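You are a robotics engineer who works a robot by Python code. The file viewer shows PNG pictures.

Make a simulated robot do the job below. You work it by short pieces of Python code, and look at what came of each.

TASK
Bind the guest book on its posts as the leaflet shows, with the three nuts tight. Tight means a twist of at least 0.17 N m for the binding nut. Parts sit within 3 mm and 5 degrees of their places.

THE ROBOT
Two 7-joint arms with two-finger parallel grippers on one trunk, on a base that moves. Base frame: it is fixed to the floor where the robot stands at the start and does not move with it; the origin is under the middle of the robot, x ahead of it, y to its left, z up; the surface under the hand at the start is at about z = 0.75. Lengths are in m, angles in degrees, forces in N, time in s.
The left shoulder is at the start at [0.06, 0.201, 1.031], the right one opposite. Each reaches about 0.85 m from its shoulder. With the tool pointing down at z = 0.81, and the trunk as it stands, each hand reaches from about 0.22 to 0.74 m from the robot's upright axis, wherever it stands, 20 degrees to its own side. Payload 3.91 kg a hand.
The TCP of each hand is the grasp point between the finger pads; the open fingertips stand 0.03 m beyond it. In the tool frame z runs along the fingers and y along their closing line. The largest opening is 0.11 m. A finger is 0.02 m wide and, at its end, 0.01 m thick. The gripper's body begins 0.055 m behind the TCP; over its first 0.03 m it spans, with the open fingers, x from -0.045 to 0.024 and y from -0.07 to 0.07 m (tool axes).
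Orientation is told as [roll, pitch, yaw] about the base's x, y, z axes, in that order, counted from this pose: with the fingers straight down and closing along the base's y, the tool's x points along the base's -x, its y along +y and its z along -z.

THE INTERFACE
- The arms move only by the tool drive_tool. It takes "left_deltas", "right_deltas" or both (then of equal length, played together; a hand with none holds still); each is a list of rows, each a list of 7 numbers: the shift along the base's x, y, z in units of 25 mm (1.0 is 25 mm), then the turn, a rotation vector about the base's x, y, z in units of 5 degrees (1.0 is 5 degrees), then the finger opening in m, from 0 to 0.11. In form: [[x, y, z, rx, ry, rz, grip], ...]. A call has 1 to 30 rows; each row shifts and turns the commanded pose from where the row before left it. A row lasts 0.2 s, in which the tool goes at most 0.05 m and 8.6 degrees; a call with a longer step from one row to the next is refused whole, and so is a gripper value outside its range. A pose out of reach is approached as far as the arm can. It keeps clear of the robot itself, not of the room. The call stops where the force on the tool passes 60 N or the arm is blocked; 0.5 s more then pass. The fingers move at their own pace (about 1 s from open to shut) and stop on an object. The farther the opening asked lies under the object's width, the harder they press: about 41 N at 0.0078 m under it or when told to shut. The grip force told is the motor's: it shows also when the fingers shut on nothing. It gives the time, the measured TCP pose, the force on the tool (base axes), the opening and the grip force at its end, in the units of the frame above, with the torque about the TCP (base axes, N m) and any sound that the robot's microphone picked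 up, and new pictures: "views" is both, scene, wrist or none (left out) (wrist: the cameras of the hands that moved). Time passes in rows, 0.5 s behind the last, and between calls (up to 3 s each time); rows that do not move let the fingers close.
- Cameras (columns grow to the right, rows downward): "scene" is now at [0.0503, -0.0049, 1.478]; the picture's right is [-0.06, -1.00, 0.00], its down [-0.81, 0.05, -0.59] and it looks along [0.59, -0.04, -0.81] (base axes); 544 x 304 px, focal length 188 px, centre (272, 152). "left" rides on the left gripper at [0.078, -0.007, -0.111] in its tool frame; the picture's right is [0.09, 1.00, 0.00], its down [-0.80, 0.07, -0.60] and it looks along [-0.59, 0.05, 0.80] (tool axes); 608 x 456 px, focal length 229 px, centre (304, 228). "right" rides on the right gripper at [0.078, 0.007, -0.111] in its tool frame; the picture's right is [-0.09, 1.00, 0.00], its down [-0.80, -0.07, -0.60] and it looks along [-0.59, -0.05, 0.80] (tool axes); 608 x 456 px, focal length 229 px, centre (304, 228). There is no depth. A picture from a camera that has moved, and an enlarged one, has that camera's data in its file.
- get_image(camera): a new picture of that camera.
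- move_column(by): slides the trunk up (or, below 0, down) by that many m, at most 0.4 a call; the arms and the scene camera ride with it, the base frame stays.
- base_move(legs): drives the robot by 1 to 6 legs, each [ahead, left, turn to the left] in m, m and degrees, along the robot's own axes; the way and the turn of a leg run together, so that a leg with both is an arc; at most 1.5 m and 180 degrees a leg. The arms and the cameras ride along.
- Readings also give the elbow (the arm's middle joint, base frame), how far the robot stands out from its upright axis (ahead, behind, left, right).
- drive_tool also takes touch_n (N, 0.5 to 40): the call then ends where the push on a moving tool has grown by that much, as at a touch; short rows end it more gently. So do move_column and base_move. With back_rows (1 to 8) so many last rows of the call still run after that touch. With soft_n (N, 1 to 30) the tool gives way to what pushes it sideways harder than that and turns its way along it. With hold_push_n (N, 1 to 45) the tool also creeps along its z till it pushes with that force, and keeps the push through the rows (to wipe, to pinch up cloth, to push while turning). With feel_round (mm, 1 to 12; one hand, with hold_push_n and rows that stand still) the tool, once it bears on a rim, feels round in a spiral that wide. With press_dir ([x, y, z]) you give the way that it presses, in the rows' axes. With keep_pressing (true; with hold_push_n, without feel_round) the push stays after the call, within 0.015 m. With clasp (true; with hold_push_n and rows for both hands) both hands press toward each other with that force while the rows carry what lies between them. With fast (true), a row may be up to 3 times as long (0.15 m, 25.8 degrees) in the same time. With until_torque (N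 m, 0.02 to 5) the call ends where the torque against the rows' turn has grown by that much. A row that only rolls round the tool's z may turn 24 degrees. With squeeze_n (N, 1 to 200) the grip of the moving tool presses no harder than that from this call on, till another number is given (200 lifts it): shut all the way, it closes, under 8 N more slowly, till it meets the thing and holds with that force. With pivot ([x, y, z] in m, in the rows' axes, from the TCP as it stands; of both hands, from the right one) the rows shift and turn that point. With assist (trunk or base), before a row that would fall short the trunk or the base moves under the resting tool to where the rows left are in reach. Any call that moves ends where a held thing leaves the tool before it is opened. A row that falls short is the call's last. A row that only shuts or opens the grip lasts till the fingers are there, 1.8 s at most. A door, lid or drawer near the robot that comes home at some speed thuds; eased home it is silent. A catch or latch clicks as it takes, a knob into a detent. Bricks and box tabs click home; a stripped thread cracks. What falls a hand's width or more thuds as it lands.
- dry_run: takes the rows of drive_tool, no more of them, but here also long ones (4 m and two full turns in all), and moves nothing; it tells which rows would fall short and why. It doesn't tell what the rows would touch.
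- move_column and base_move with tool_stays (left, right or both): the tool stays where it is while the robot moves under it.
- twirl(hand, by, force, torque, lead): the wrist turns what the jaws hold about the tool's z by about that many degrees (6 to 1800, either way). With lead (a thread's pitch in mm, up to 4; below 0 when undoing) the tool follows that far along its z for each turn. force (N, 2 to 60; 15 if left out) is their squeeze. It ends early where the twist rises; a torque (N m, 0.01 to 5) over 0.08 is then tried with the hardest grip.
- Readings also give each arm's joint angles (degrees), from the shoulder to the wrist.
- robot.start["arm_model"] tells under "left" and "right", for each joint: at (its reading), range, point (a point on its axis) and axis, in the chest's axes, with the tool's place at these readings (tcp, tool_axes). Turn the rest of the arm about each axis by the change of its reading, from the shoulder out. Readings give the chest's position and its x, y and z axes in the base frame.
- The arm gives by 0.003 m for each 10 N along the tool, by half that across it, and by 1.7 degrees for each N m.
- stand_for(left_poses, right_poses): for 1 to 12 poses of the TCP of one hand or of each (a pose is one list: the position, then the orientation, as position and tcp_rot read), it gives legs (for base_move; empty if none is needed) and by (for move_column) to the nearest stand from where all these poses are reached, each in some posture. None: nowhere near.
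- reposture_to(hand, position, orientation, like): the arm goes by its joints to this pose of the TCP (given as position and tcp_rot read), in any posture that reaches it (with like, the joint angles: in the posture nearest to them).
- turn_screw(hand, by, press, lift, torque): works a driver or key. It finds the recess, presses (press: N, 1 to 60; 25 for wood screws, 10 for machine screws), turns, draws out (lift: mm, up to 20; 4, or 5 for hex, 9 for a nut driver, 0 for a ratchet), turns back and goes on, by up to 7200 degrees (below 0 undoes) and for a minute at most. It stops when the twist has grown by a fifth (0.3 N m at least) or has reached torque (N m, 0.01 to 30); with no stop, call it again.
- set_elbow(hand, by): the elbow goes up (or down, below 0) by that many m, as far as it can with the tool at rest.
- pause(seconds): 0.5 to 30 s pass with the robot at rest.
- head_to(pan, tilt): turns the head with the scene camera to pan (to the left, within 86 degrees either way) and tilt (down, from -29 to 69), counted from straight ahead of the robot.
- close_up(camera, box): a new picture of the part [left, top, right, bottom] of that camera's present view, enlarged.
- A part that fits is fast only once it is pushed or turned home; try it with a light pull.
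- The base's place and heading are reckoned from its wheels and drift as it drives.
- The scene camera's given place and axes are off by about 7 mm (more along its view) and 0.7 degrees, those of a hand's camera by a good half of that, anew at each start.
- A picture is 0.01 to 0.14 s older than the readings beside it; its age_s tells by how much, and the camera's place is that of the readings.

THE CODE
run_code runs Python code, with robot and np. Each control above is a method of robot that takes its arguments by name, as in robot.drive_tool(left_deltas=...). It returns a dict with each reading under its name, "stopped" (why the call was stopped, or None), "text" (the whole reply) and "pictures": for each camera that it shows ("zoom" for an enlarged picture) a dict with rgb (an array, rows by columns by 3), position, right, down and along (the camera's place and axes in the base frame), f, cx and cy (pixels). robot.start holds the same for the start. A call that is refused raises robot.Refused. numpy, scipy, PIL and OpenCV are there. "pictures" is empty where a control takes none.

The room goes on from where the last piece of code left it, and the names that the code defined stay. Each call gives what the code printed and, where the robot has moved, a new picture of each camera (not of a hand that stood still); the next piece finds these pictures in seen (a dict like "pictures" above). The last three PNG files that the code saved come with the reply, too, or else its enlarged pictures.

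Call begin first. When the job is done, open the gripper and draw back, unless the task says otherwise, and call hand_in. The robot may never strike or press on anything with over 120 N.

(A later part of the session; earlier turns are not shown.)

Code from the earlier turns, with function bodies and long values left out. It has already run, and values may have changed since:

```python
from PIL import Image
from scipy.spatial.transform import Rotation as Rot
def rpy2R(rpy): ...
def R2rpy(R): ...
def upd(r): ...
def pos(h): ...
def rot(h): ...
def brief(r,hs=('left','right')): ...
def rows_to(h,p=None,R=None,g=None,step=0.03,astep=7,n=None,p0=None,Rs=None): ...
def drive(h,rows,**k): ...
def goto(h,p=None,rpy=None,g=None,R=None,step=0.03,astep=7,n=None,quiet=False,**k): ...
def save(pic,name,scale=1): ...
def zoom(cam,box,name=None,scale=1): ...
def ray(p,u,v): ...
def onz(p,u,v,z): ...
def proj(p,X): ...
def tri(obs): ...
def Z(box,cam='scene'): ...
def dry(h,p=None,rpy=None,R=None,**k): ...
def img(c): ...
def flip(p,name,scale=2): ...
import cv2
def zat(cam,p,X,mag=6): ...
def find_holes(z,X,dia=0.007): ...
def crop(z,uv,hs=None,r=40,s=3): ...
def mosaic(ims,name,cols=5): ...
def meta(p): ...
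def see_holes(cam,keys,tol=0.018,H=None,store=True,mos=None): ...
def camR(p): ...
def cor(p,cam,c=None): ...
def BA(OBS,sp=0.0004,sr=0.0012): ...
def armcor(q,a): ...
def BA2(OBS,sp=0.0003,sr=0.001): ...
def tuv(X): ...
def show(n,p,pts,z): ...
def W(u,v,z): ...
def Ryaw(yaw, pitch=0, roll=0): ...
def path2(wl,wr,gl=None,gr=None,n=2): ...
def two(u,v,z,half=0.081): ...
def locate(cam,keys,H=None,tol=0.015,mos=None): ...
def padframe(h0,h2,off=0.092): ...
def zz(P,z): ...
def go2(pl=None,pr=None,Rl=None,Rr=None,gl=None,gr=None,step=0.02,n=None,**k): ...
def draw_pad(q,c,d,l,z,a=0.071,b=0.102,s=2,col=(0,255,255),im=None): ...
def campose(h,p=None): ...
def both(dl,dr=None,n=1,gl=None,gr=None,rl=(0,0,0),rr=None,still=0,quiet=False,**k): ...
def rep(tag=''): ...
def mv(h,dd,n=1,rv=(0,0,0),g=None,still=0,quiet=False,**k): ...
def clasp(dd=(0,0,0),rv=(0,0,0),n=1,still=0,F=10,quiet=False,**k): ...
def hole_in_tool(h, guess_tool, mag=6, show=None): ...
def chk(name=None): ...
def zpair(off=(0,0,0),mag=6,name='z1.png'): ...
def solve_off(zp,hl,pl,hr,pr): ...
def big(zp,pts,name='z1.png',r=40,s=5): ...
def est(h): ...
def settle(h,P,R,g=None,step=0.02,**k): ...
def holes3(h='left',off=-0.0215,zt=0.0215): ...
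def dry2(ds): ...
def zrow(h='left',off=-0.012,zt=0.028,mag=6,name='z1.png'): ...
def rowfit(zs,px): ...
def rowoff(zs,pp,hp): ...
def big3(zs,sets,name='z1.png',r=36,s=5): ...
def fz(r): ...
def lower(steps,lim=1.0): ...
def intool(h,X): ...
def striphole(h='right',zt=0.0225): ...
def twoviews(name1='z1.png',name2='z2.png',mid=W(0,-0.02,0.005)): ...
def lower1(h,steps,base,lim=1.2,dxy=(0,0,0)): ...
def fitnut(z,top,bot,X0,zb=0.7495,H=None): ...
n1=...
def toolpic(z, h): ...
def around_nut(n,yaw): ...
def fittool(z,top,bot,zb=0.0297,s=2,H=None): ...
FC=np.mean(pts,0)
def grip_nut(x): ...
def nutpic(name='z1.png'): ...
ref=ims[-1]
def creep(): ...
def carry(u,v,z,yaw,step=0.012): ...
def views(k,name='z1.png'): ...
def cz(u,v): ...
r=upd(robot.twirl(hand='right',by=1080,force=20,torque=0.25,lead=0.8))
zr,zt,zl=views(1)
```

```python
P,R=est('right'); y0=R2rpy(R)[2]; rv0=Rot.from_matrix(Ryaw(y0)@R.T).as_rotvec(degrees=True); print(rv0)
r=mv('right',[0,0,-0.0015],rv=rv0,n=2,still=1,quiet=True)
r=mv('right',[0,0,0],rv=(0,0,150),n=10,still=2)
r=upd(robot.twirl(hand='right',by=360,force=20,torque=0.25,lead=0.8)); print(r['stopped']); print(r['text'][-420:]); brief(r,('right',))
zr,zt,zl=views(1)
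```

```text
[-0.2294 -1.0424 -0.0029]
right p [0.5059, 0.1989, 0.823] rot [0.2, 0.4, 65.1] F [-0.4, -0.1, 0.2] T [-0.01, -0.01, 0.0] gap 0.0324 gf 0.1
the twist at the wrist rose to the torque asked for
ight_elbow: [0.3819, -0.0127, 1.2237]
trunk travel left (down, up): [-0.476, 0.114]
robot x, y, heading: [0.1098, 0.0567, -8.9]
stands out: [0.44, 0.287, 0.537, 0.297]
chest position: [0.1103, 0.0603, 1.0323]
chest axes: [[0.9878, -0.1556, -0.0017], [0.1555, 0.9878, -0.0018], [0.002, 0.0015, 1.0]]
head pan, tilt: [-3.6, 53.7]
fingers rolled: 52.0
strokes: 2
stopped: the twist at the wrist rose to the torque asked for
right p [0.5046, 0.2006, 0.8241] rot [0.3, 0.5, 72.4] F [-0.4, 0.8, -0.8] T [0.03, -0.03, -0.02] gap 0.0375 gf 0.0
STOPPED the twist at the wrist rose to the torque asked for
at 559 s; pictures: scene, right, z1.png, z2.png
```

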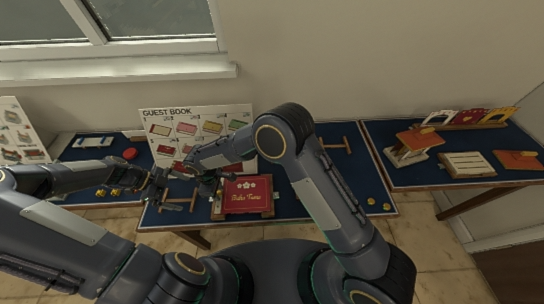

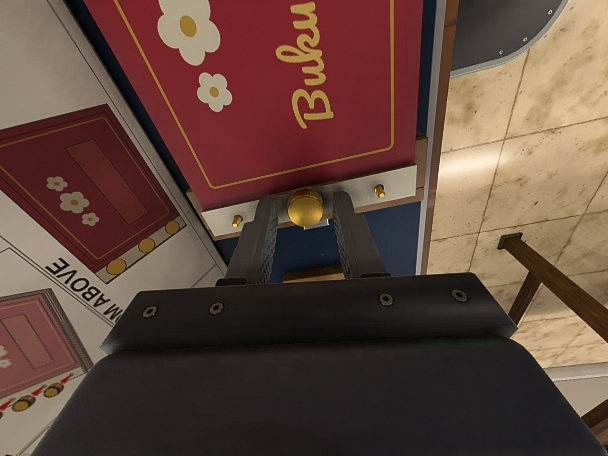

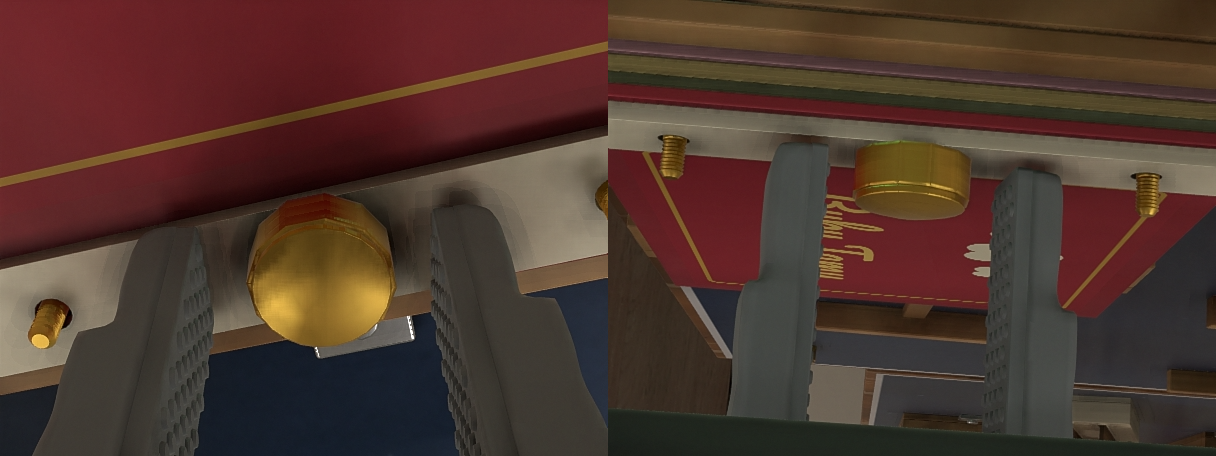

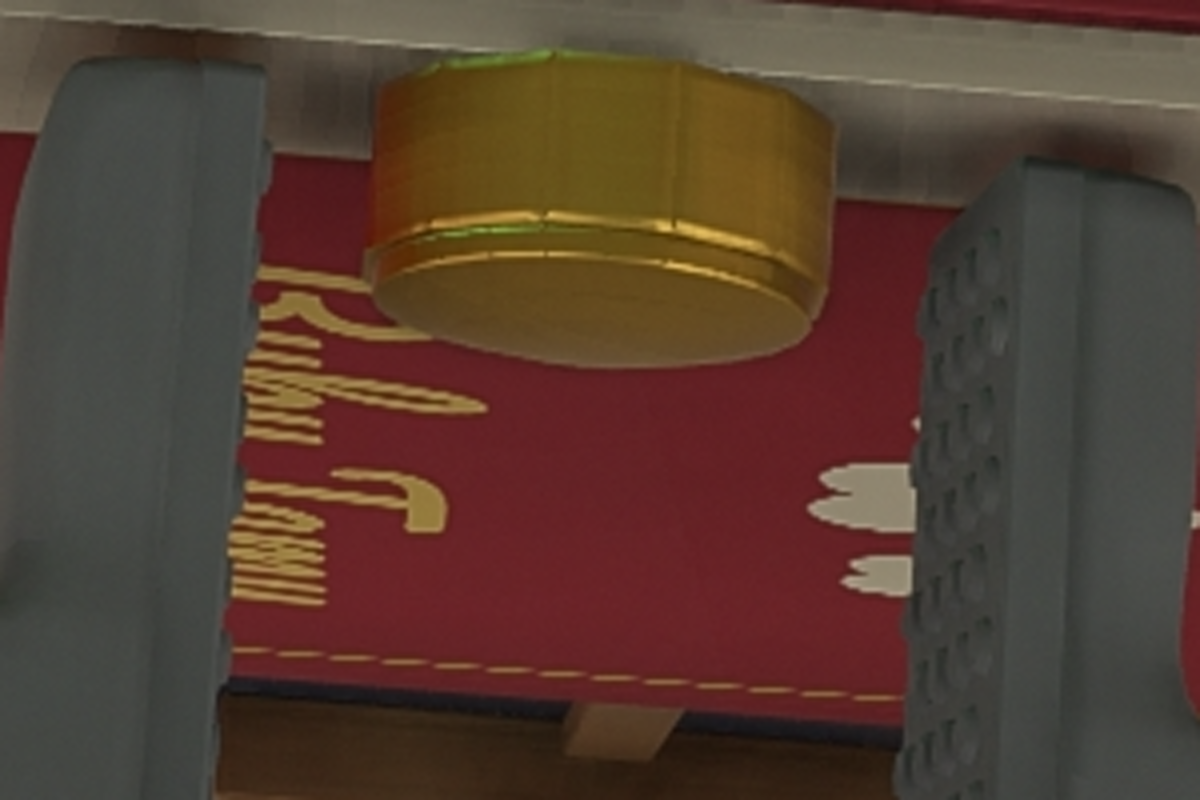

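```python
r=mv('right',[0,0,0.035],n=5,g=0.04,quiet=True)
r=carry(0.46,-0.05,0.86,30,step=0.02)
r=carry(tuv([n1[0],n1[1],0])[0],tuv([n1[0],n1[1],0])[1],0.83,-9.2,step=0.02)
zt=around_nut(n1,-9.2)
```

```text
right p [0.4436, -0.1187, 0.861] rot [0.1, 0.5, 30.4] F [0.4, -0.5, -0.1] T [0.02, 0.02, 0.01] gap 0.0398 gf 0.0
right p [0.3603, -0.3826, 0.8293] rot [0.2, 0.6, -9.3] F [0.0, -0.5, 0.3] T [0.03, 0.0, 0.02] gap 0.0398 gf 0.1
right p [0.3598, -0.3786, 0.8007] rot [0.0, -0.1, -9.4] F [0.7, 0.6, -0.1] T [-0.03, -0.04, 0.01] gap 0.0398 gf 0.0
right p [0.3615, -0.3783, 0.7806] rot [0.0, -0.1, -9.4] F [0.5, 0.2, 2.1] T [-0.02, 0.02, -0.01] gap 0.0398 gf 0.1
STOPPED stopped in row 10 (right hand): the force on the tool changed by as much as was asked; the commanded pose now lies on the row's line, as far along as the tool got
[0.3, -0.44, 1.55] 0.7808492619695333
at 573 s; pictures: scene, right, z1.png
```

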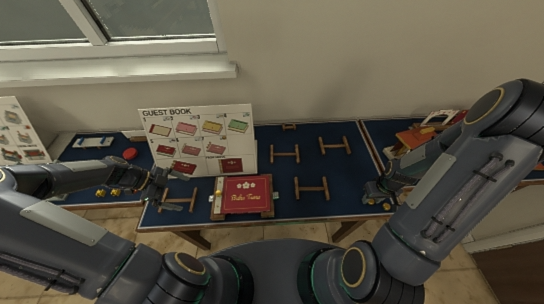

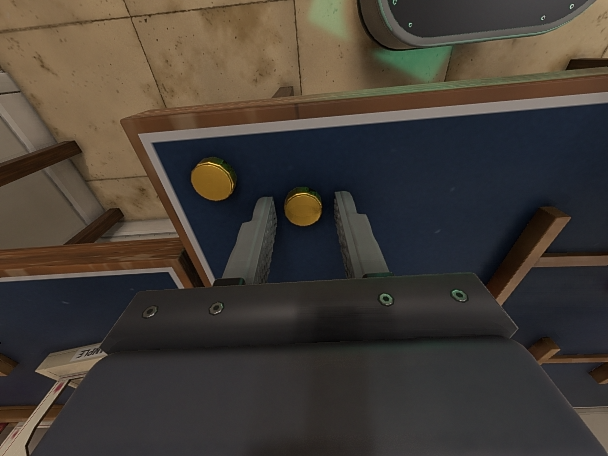

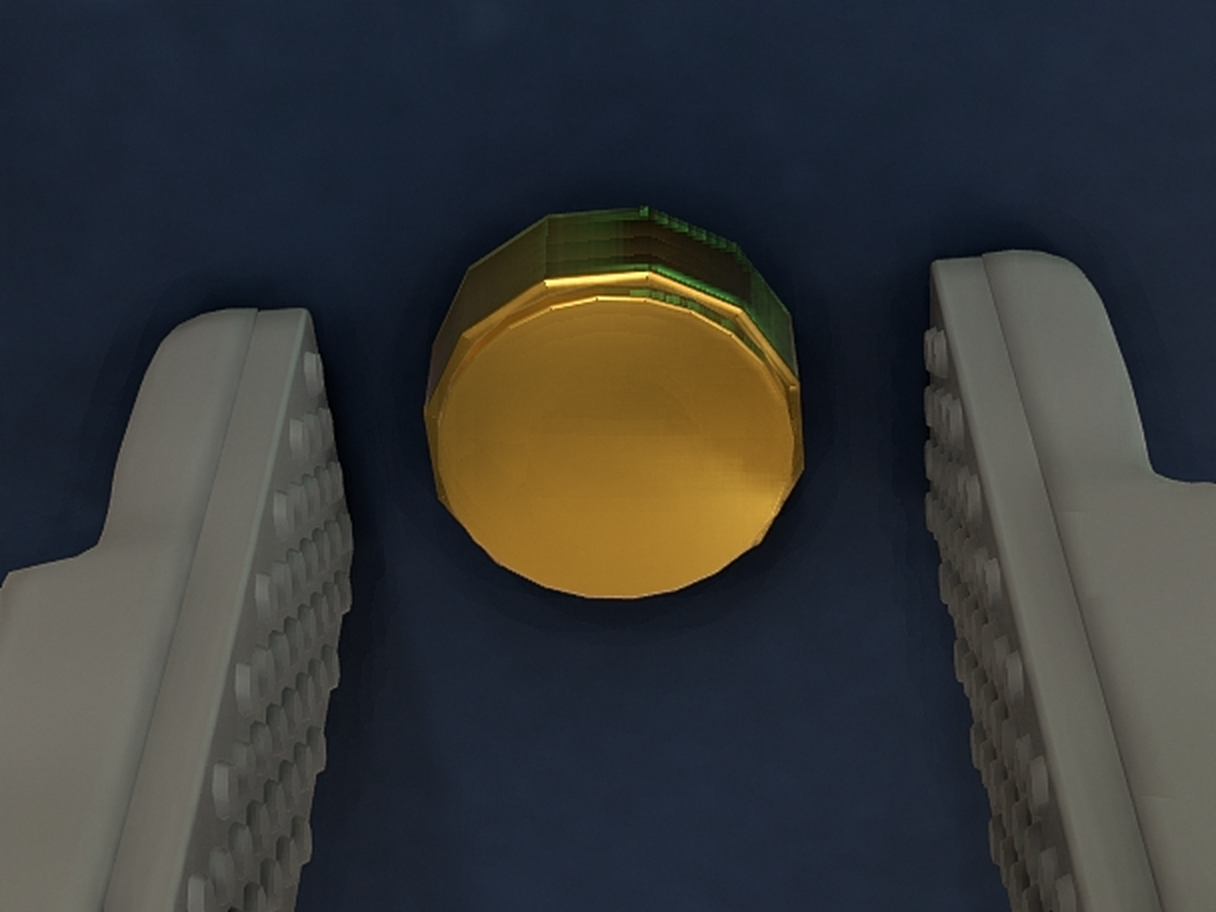

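```python
FC[0]=-0.0004
def grip_nut(x):
    global ref
    R=est('right')[1]; dd=R@np.array([x[0]-FC[0],x[1]-FC[1],0]); dd[2]=0; ph=(x[3]%30)-15; print('shift',dd*1000,ph)
    mv('right',[0,0,0.0015],n=2,quiet=True)
    mv('right',dd,n=2,rv=(0,0,-ph),still=1,quiet=True)
    mv('right',[0,0,-0.0007],still=2)
    ims=[nutpic(None)['rgb']]
    r=mv('right',[0,0,0],g=0.0,squeeze_n=30,still=3)
    r=mv('right',[0,0,0.003],n=3,still=3); ref=nutpic(None)['rgb']; ims.append(ref)
    for dz_ in(0.010,0.025):
        r=mv('right',[0,0,dz_],n=7,still=2); ims.append(creep())
        if r['stopped']: break
    mosaic(ims,'z1.png',2)
x=fittool(zt,[(545,280),(650,271),(744,309),(800,384),(803,468),(462,335),(425,415),(440,499)],[(548,215),(647,206),(737,245),(791,315),(469,268)])
grip_nut(x)
```

```text
centre mm [2.2093 0.8275] R 0.0124 vertex phase 14.1 H 0.0088 rms 0.35
shift [-2.6806 -0.22    0.    ] -0.8697985335423173
right p [0.3563, -0.3776, 0.7812] rot [0.1, -0.1, -8.8] F [0.0, 0.6, 0.1] T [0.01, -0.02, 0.0] gap 0.0398 gf 0.0
right p [0.3562, -0.3778, 0.7813] rot [0.0, -0.2, -8.3] F [0.7, -1.1, 0.9] T [-0.02, -0.02, -0.04] gap 0.0229 gf 23.7
right p [0.3563, -0.3777, 0.7838] rot [0.1, -0.1, -8.3] F [0.1, -0.4, -0.8] T [0.01, -0.01, -0.01] gap 0.0229 gf 24.2
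right p [0.356, -0.3794, 0.7919] rot [0.1, -0.1, -8.3] F [-0.2, -0.2, -0.3] T [0.02, -0.01, -0.01] gap 0.0229 gf 23.9
nut shift px 0 0 1.0 gap 0.0229
right p [0.3592, -0.3788, 0.8172] rot [0.0, -0.1, -8.3] F [1.0, -0.2, -1.1] T [-0.01, 0.02, 0.02] gap 0.0229 gf 23.6
nut shift px 0 0 0.94 gap 0.0229
at 581 s; pictures: scene, right, z1.png
```

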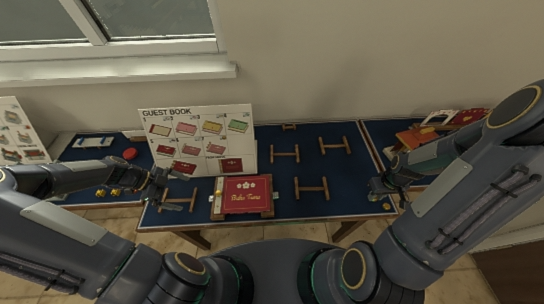

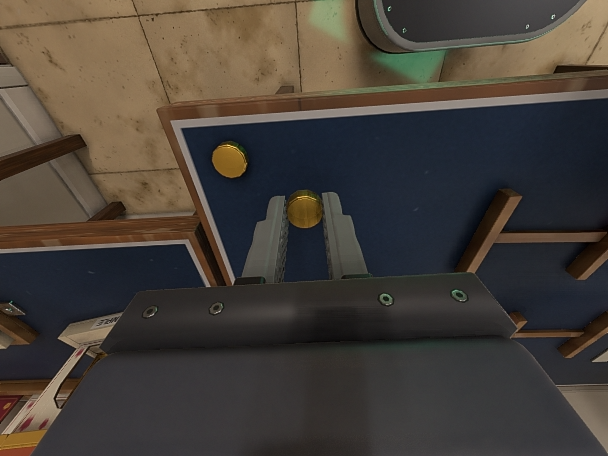

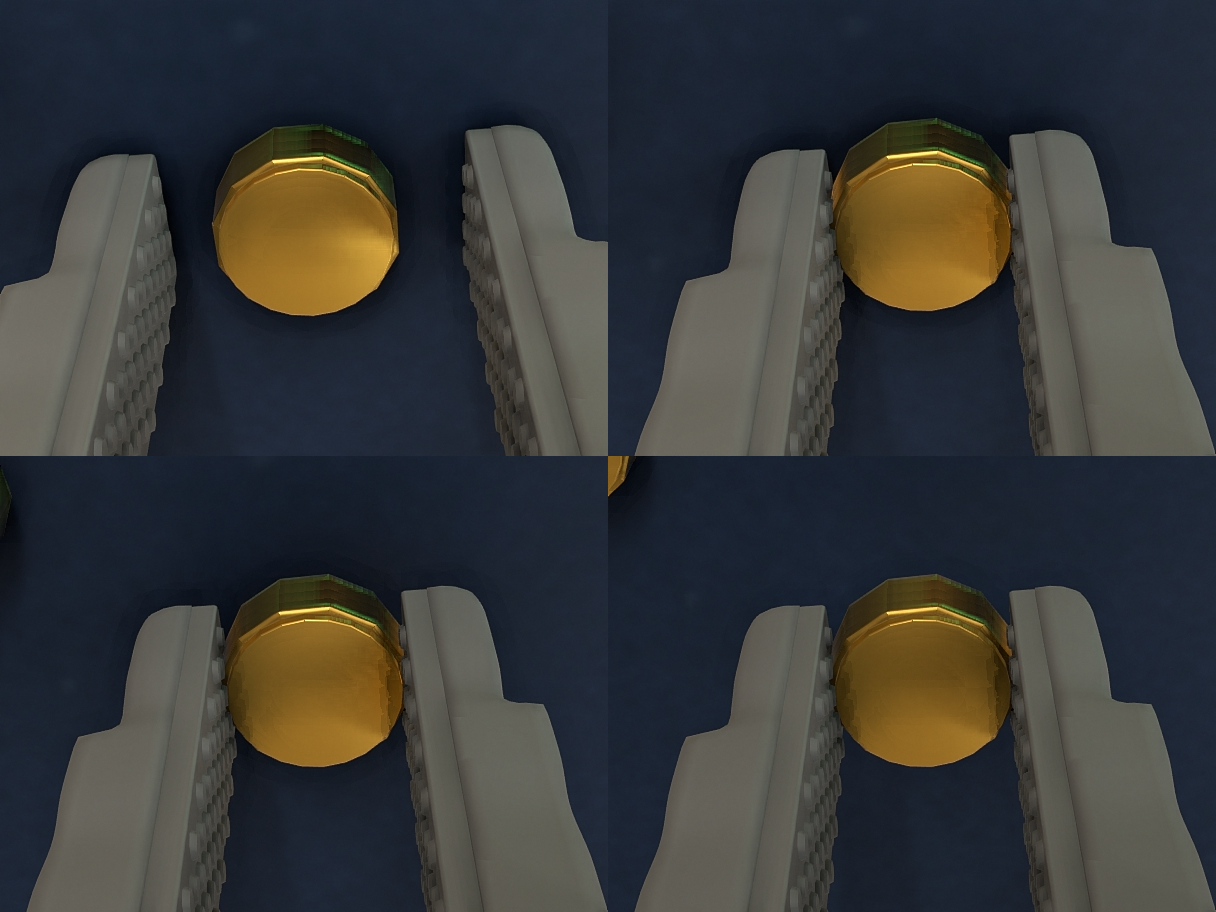

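```python
r=mv('right',W(0.02,0.03,0.028),n=6,quiet=True)
r=carry(0.50,-0.10,0.845,75)
r=carry(0.50,0.05,0.845,170.8)
r=settle('right',W(0.402,0.277,0.843),Ryaw(170.8),step=0.01); r=mv('right',[0,0,0],still=4,quiet=True); print(r['right_joint angles'])
zr,zt,zl=views(0)
```

```text
right p [0.4779, -0.1797, 0.8434] rot [-0.3, -0.3, 74.8] F [-0.3, -0.9, -0.6] T [-0.02, -0.01, 0.01] gap 0.0228 gf 23.8
right p [0.5007, -0.0301, 0.8502] rot [0.1, -0.2, 170.9] F [0.2, -0.2, 0.6] T [-0.02, 0.01, -0.01] gap 0.0228 gf 24.4
right p [0.44, 0.2097, 0.8395] rot [0.2, -0.2, 170.7] F [-0.1, 0.2, -0.5] T [-0.01, 0.01, 0.0] gap 0.0228 gf 23.8
[-39.4, 67.7, 26.9, 88.0, -45.6, 55.9, -89.7]
at 596 s; pictures: scene, right, z1.png, z2.png
```

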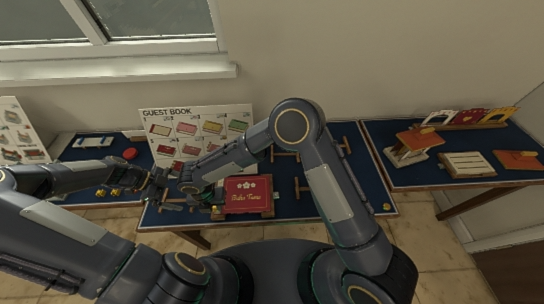

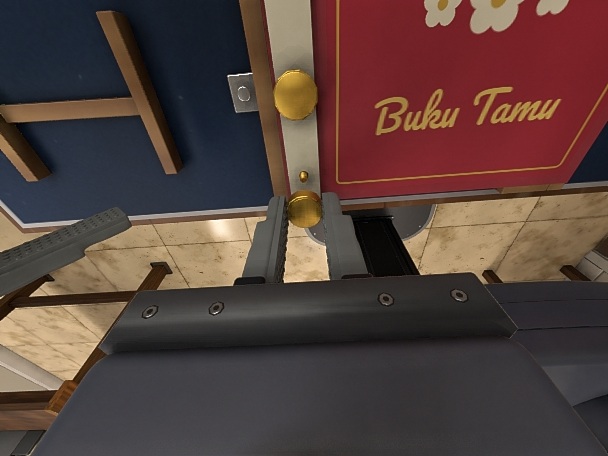

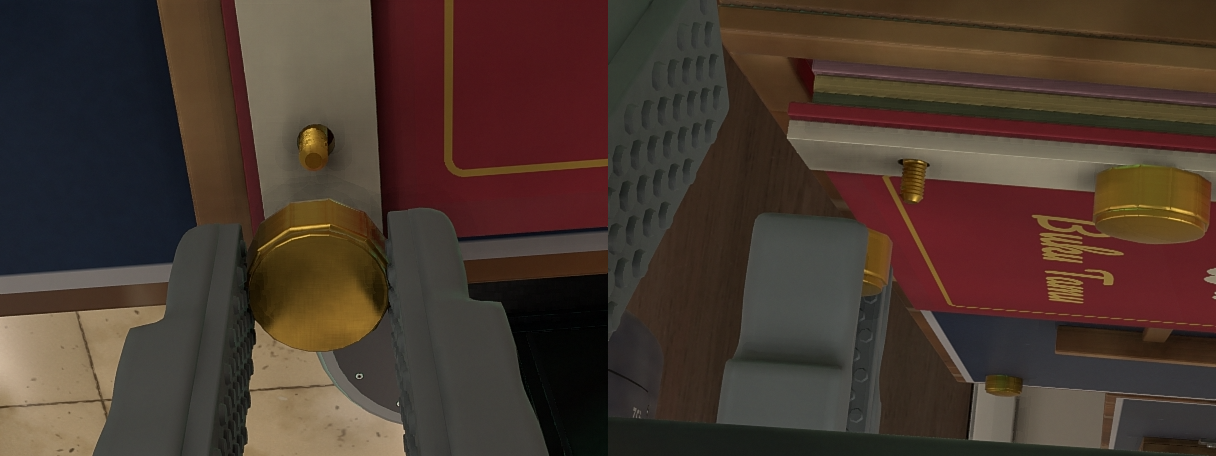

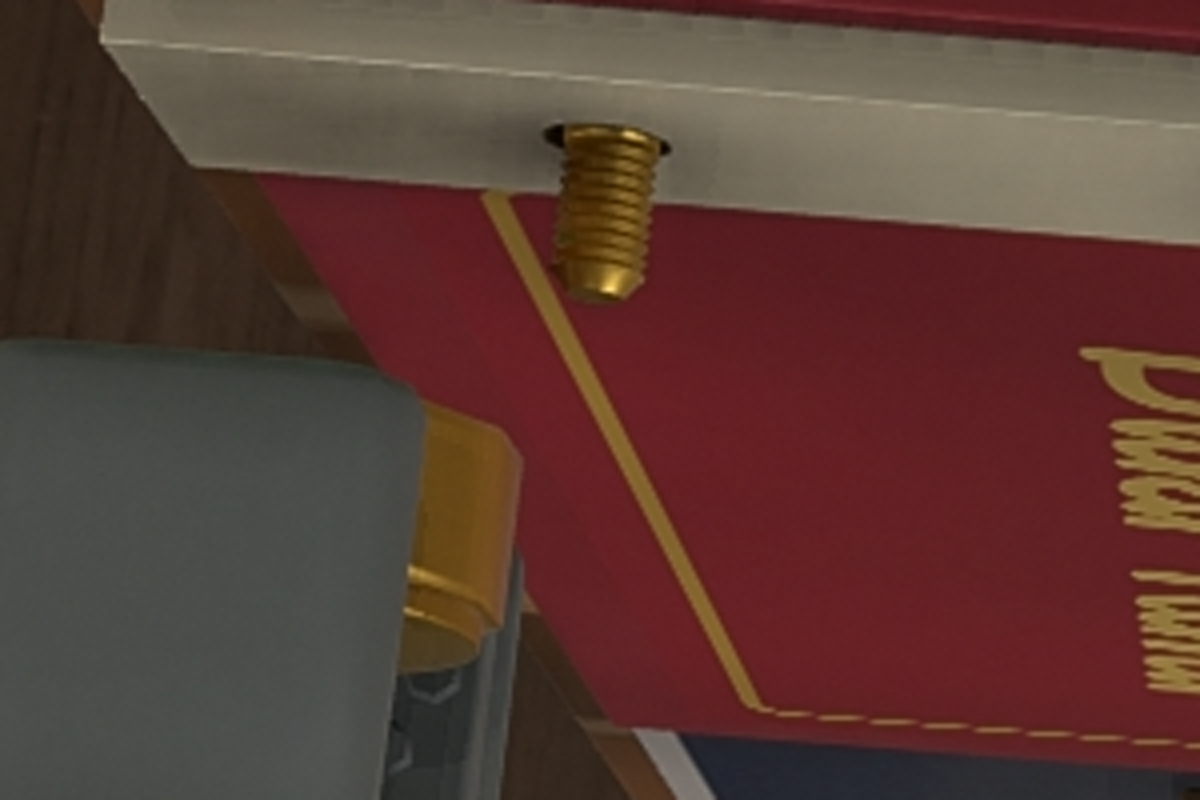

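```python
pp_,e0=tri([(zr,313,161),(zl,*cz(597,295))]); nn,e1=tri([(zr,319.5,295),(zl,*cz(262,612))])
print(tuv(pp_),tuv(nn),e0,e1); o_=tuv(pp_-nn); print(o_*1000)
zr0=zr; pp0=pp_
r=mv('right',W(o_[0],o_[1],o_[2]+0.0107+0.003),n=8,still=4)
zr,zt,zl=views(0)
```

```text
[0.4164 0.278  0.8015] [0.4014 0.2783 0.8194] [array([0.1, 4.6]), array([ 3.6, -1.2])] [array([-0.1,  3.6]), array([ 2.7, -1.3])]
[ 15.0028  -0.2639 -17.9155]
right p [0.4539, 0.2083, 0.8355] rot [0.2, -0.2, 170.7] F [0.1, 0.0, -1.1] T [-0.01, -0.02, 0.02] gap 0.0228 gf 24.2
at 599 s; pictures: scene, right, z1.png, z2.png
```

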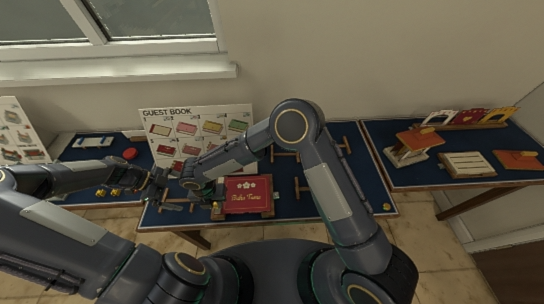

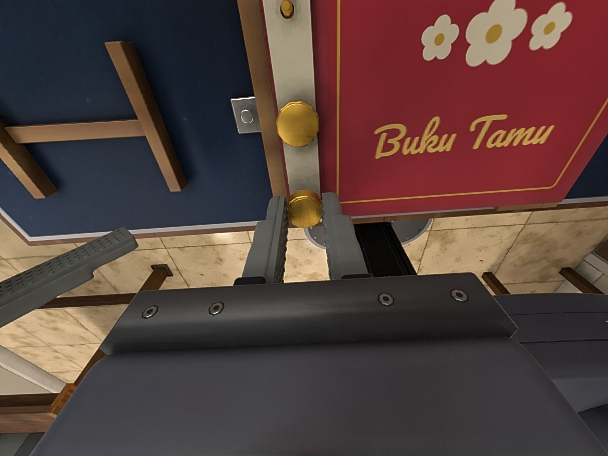

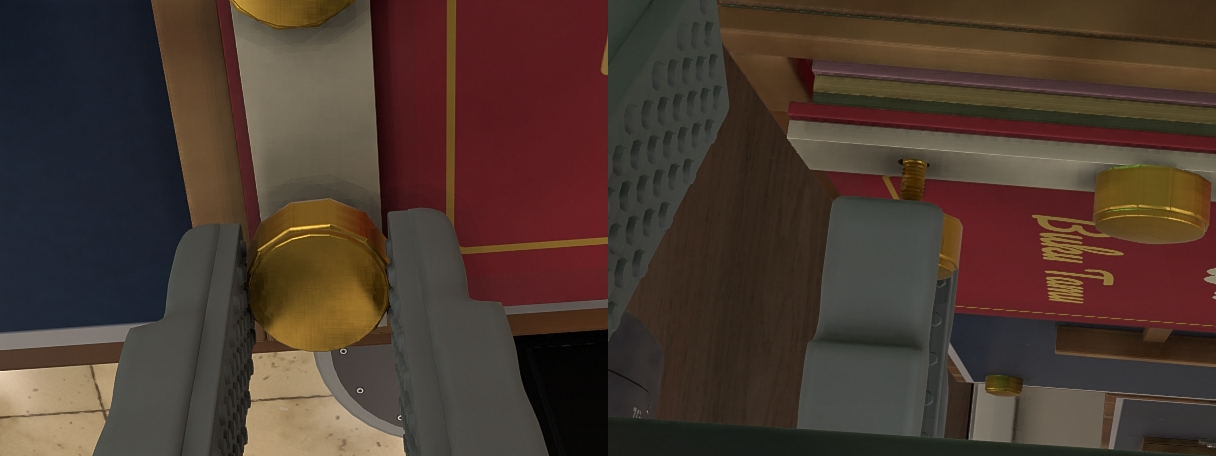

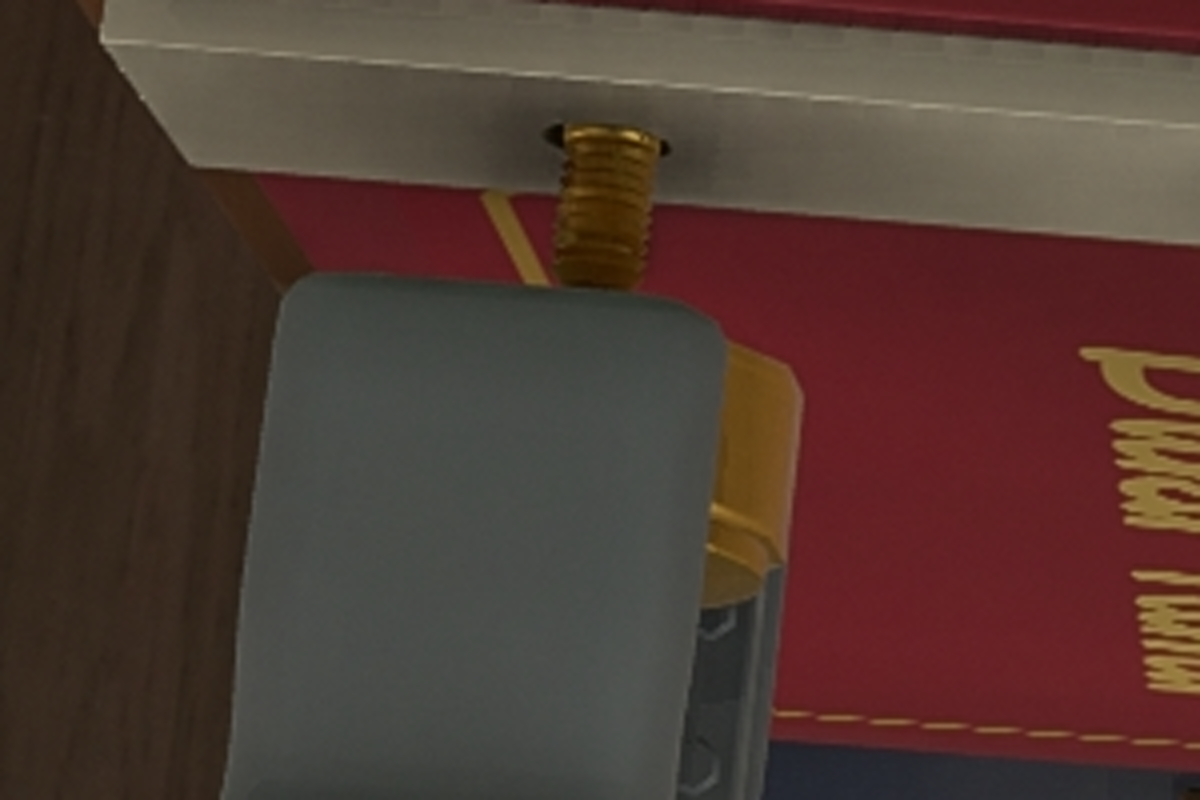

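```python
def rel(z,hl_,vl_,X): 
    return np.array([tuv(X)[0]-tuv(onz(z,*hl_,0.7885))[0],tuv(X)[1]-tuv(onz(z,*vl_,0.7885))[1]])
a_=rel(zr0,(600,163),(447,100),onz(zr0,313,161,0.8005)); b_=rel(zr,(600,243),(451,180),onz(zr,319.5,295,0.8005+0.0137)); print((a_-b_)*1000)
o_=a_-b_
r=mv('right',W((0.0014+o_[0])/2,o_[1],0),n=2,still=4)
zr,zt,zl=views(0)
```

```text
[ 0.8337 -0.4214]
right p [0.4542, 0.2078, 0.8372] rot [0.2, -0.2, 170.7] F [-0.2, -0.5, -0.4] T [-0.03, -0.01, 0.0] gap 0.0228 gf 23.6
at 600 s; pictures: scene, z1.png, z2.png
```

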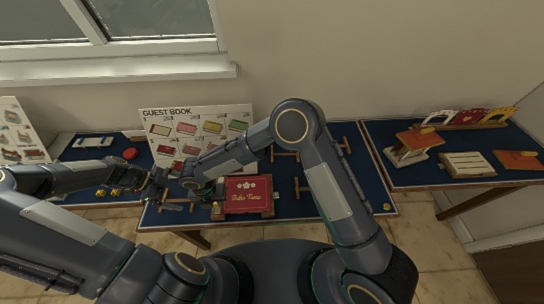

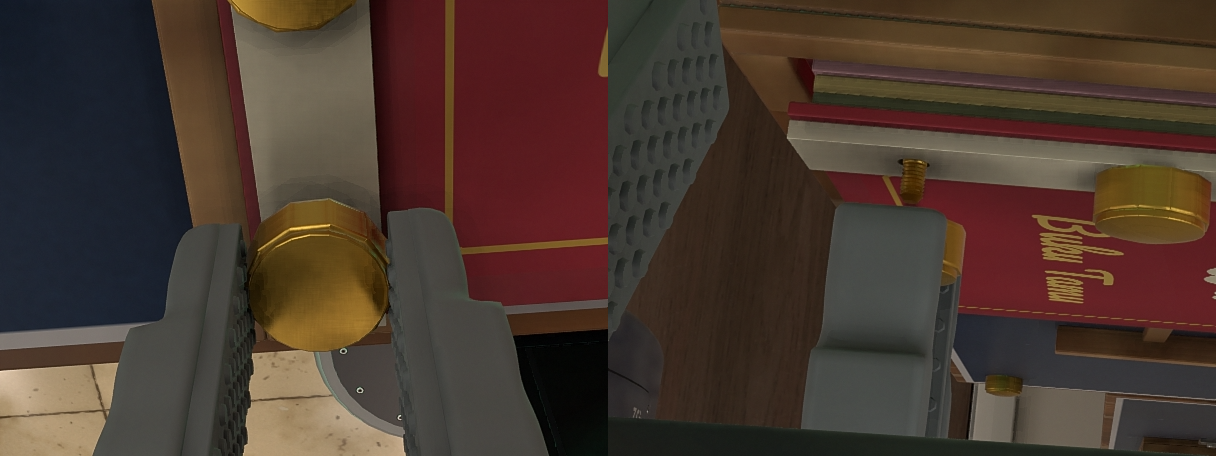

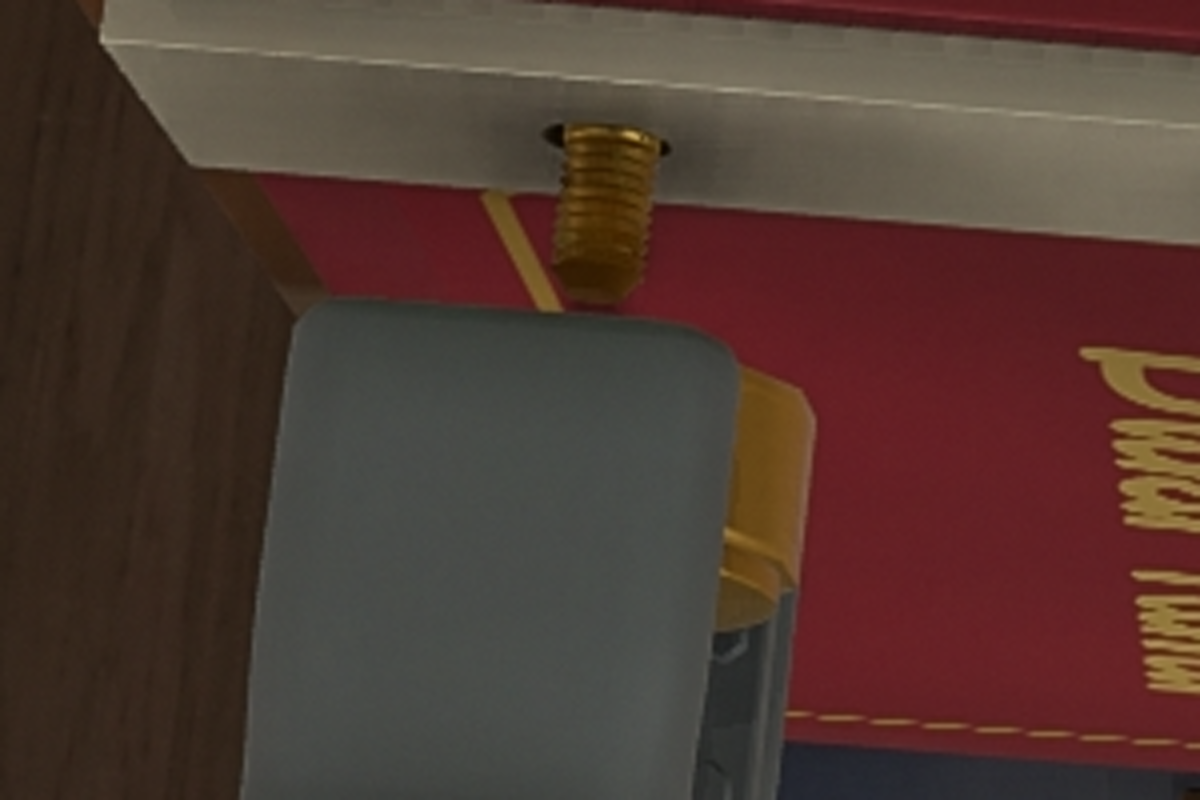

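```python
r=mv('right',W(0.0005,-0.0002,0),n=1,still=4); base=r['right_mean force'][2]; print(r['right_mean force'])
lower1('right',[0.003,0.001,0.001,0.001,0.001,0.001,0.001,0.001,0.001],base,lim=1.3)
zr,zt,zl=views(0)
```

```text
right p [0.454, 0.2067, 0.8355] rot [0.2, -0.2, 170.7] F [-0.6, -0.3, -0.2] T [0.0, -0.02, -0.01] gap 0.0228 gf 23.3
[-0.09, -0.36, -0.39]
3.0 [0.4543, 0.2057, 0.833] [-0.12, 0.11, -0.48] [0.03, -0.03, 0.03] None
4.0 [0.4546, 0.2067, 0.8307] [0.11, 0.24, -0.02] [-0.01, -0.01, 0.0] None
5.0 [0.4552, 0.2059, 0.829] [-0.08, 0.04, -0.36] [-0.03, -0.01, 0.03] None
6.0 [0.4537, 0.2067, 0.8272] [0.07, 0.04, -0.38] [0.02, 0.0, -0.01] None
7.0 [0.4541, 0.2076, 0.8279] [-0.21, 0.09, -0.73] [0.0, -0.04, -0.01] None
8.0 [0.4541, 0.2077, 0.8267] [0.35, -0.26, -0.31] [-0.03, 0.02, 0.03] None
9.0 [0.4541, 0.2077, 0.8268] [-0.14, 0.21, -0.15] [0.03, 0.02, 0.05] None
10.0 [0.4556, 0.2073, 0.8262] [-2.08, 0.53, 0.0] [0.02, 0.01, -0.03] None
11.0 [0.4556, 0.2073, 0.8262] [-0.59, -0.45, 4.13] [-0.03, 0.06, -0.03] None
at 611 s; pictures: scene, right, z1.png, z2.png
```

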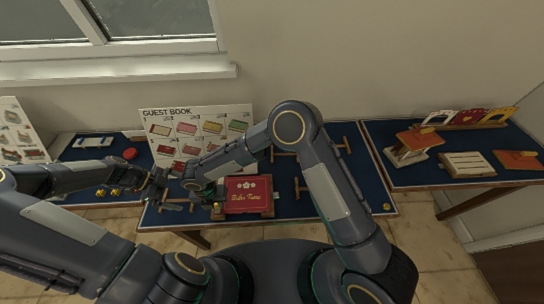

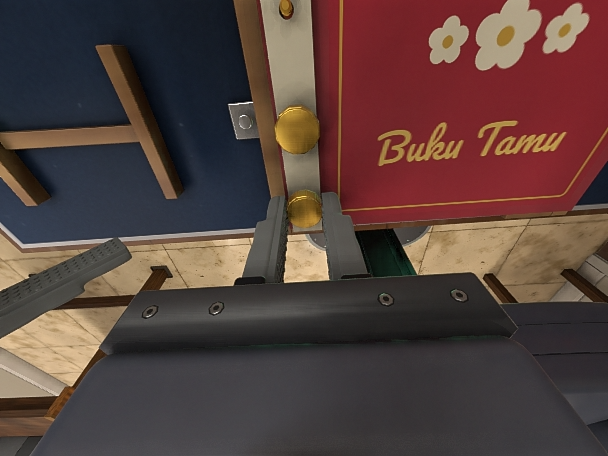

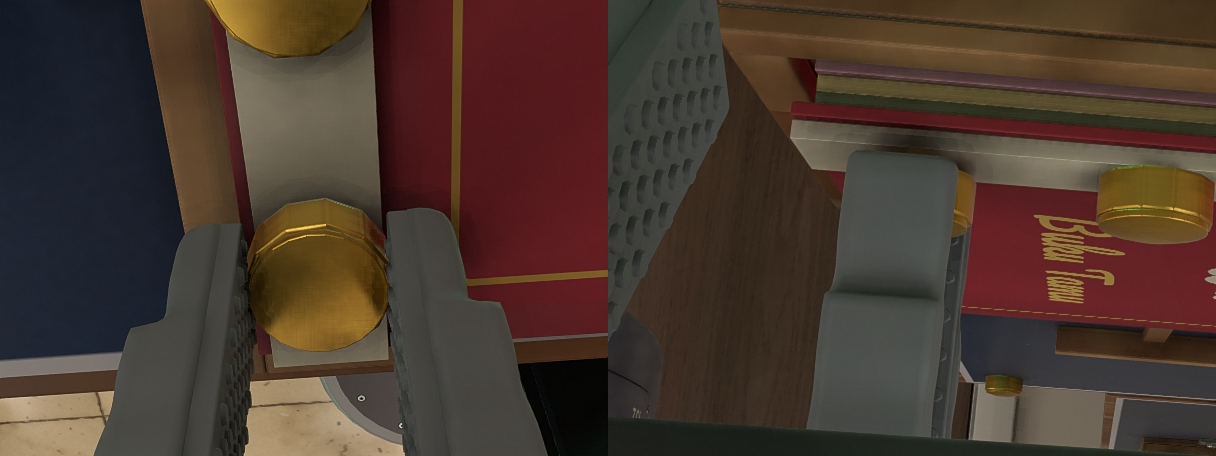

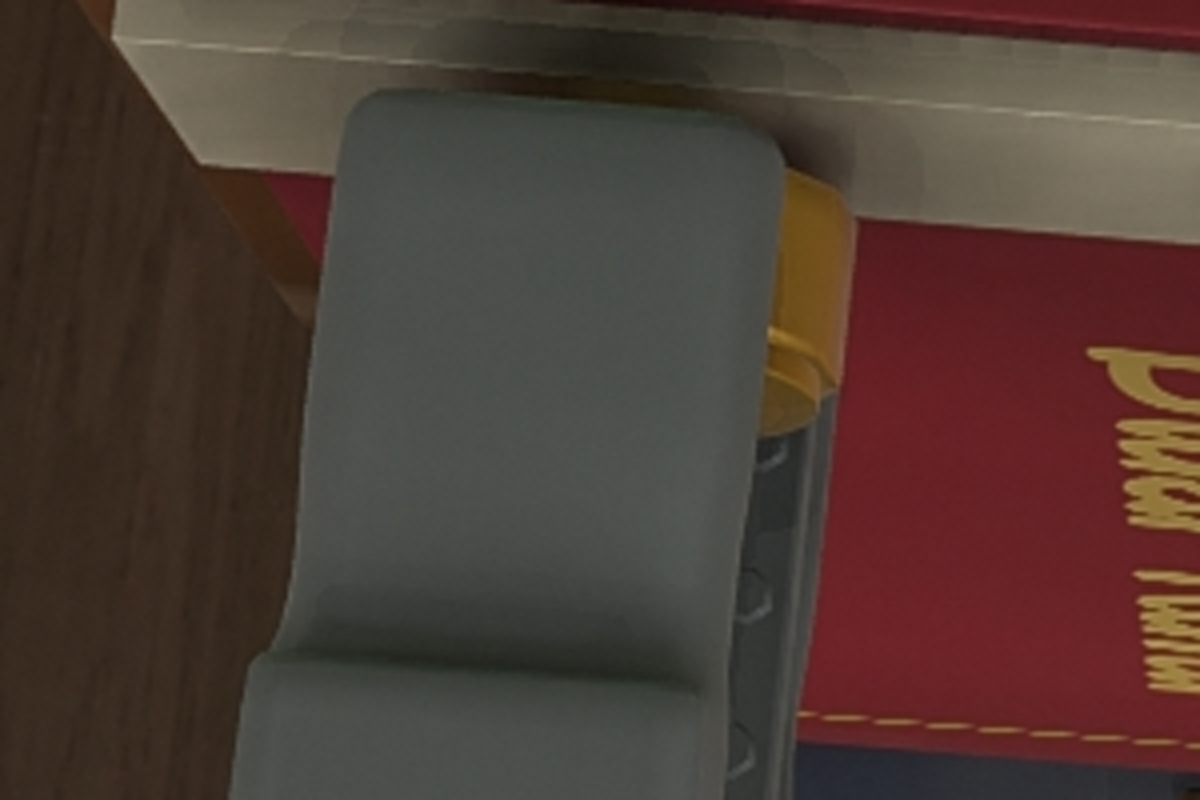

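```python
r=mv('right',[0,0,0],rv=(0,0,-90),n=12,still=2,hold_push_n=3,until_torque=0.12); print(r.get('right_mean force'))
zr,zt,zl=views(0); a1=zl['rgb'][128:328,154:454]
r=mv('right',[0,0,0],rv=(0,0,-180),n=24,still=2,hold_push_n=3,until_torque=0.12); print(r.get('right_mean force'),r['right_joint angles'])
zr,zt,zl=views(0); a2=zl['rgb'][128:328,154:454]
Image.fromarray(cv2.resize(np.vstack([a1[:130],a2[:130]]),None,fx=4,fy=4,interpolation=cv2.INTER_CUBIC)).save('z2.png')
```

```text
right p [0.4557, 0.2074, 0.826] rot [0.0, 0.1, 80.6] F [0.7, 0.7, 2.5] T [0.02, -0.04, -0.02] gap 0.0226 gf 22.7
[0.93, 0.28, 1.83]
right p [0.4553, 0.2079, 0.8264] rot [0.0, 0.0, -99.3] F [1.4, 0.3, 2.9] T [0.04, -0.05, 0.06] gap 0.0226 gf 22.4
[0.81, 0.56, 2.58] [-77.0, 71.7, -32.2, 86.3, 28.5, 48.1, 127.7]
at 620 s; pictures: scene, right, z1.png, z2.png
```

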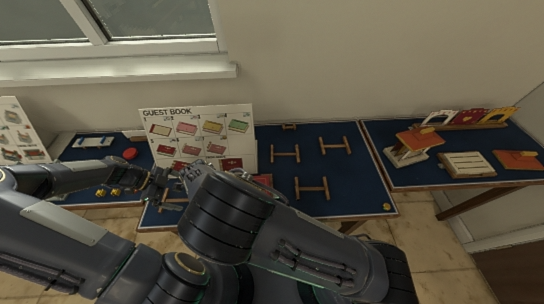

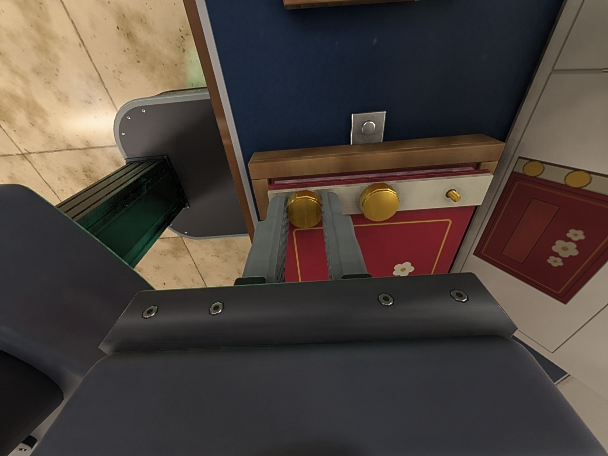

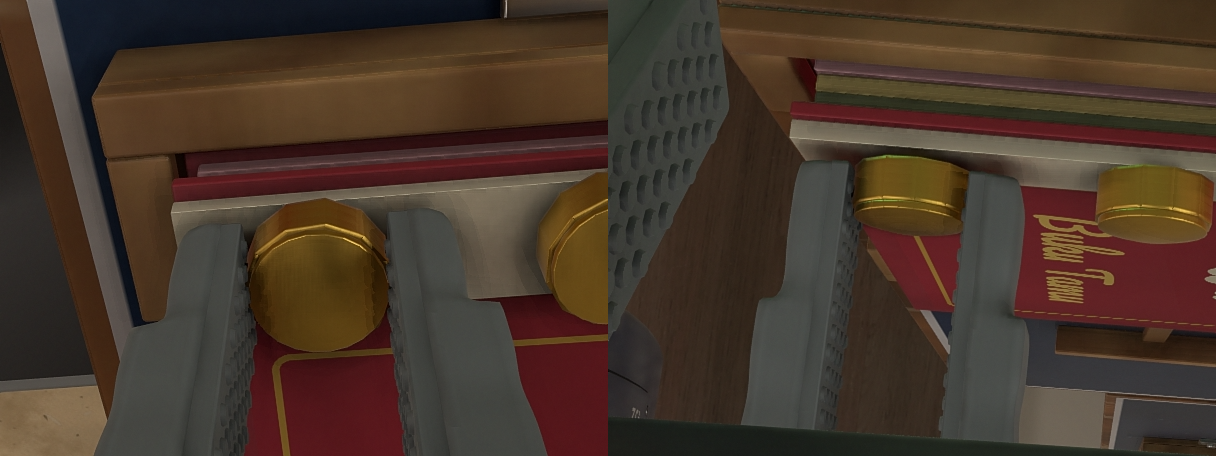

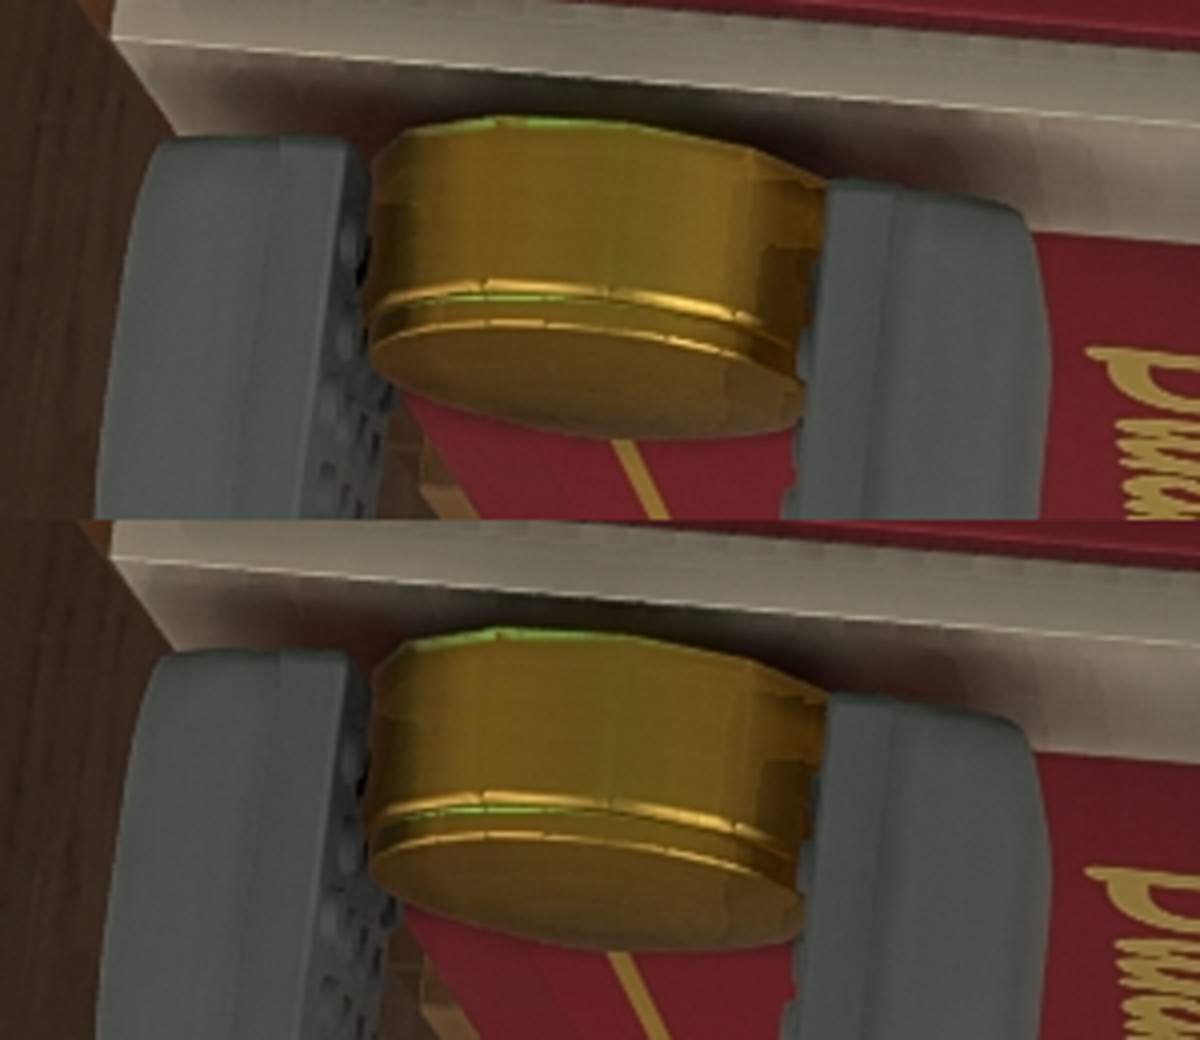

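```python
r=mv('right',[0,0,0.0007],still=3,quiet=True); print(r['right_mean force'])
r=mv('right',[0,0,0],g=0.032,still=2,quiet=True)
r=mv('right',[0,0,0],rv=(0,0,180),n=12,still=2)
r=upd(robot.twirl(hand='right',by=900,force=20,torque=0.25,lead=0.8)); print(r['text'][-120:]); brief(r,('right',))
zr,zt,zl=views(0)
```

```text
[0.74, 0.33, 2.58]
right p [0.4548, 0.2069, 0.8247] rot [0.0, 0.2, 80.9] F [-0.1, -0.2, 0.6] T [0.0, 0.01, -0.04] gap 0.0316 gf 0.0
-0.0014], [0.1555, 0.9878, -0.002], [0.0017, 0.0017, 1.0]]
head pan, tilt: [-3.6, 53.7]
fingers rolled: 900.0
strokes: 6
right p [0.4536, 0.2078, 0.8257] rot [-0.6, -0.2, -99.8] F [0.6, 0.2, -0.2] T [0.03, -0.01, 0.0] gap 0.0356 gf 0.1
at 673 s; pictures: scene, right, z1.png, z2.png
```

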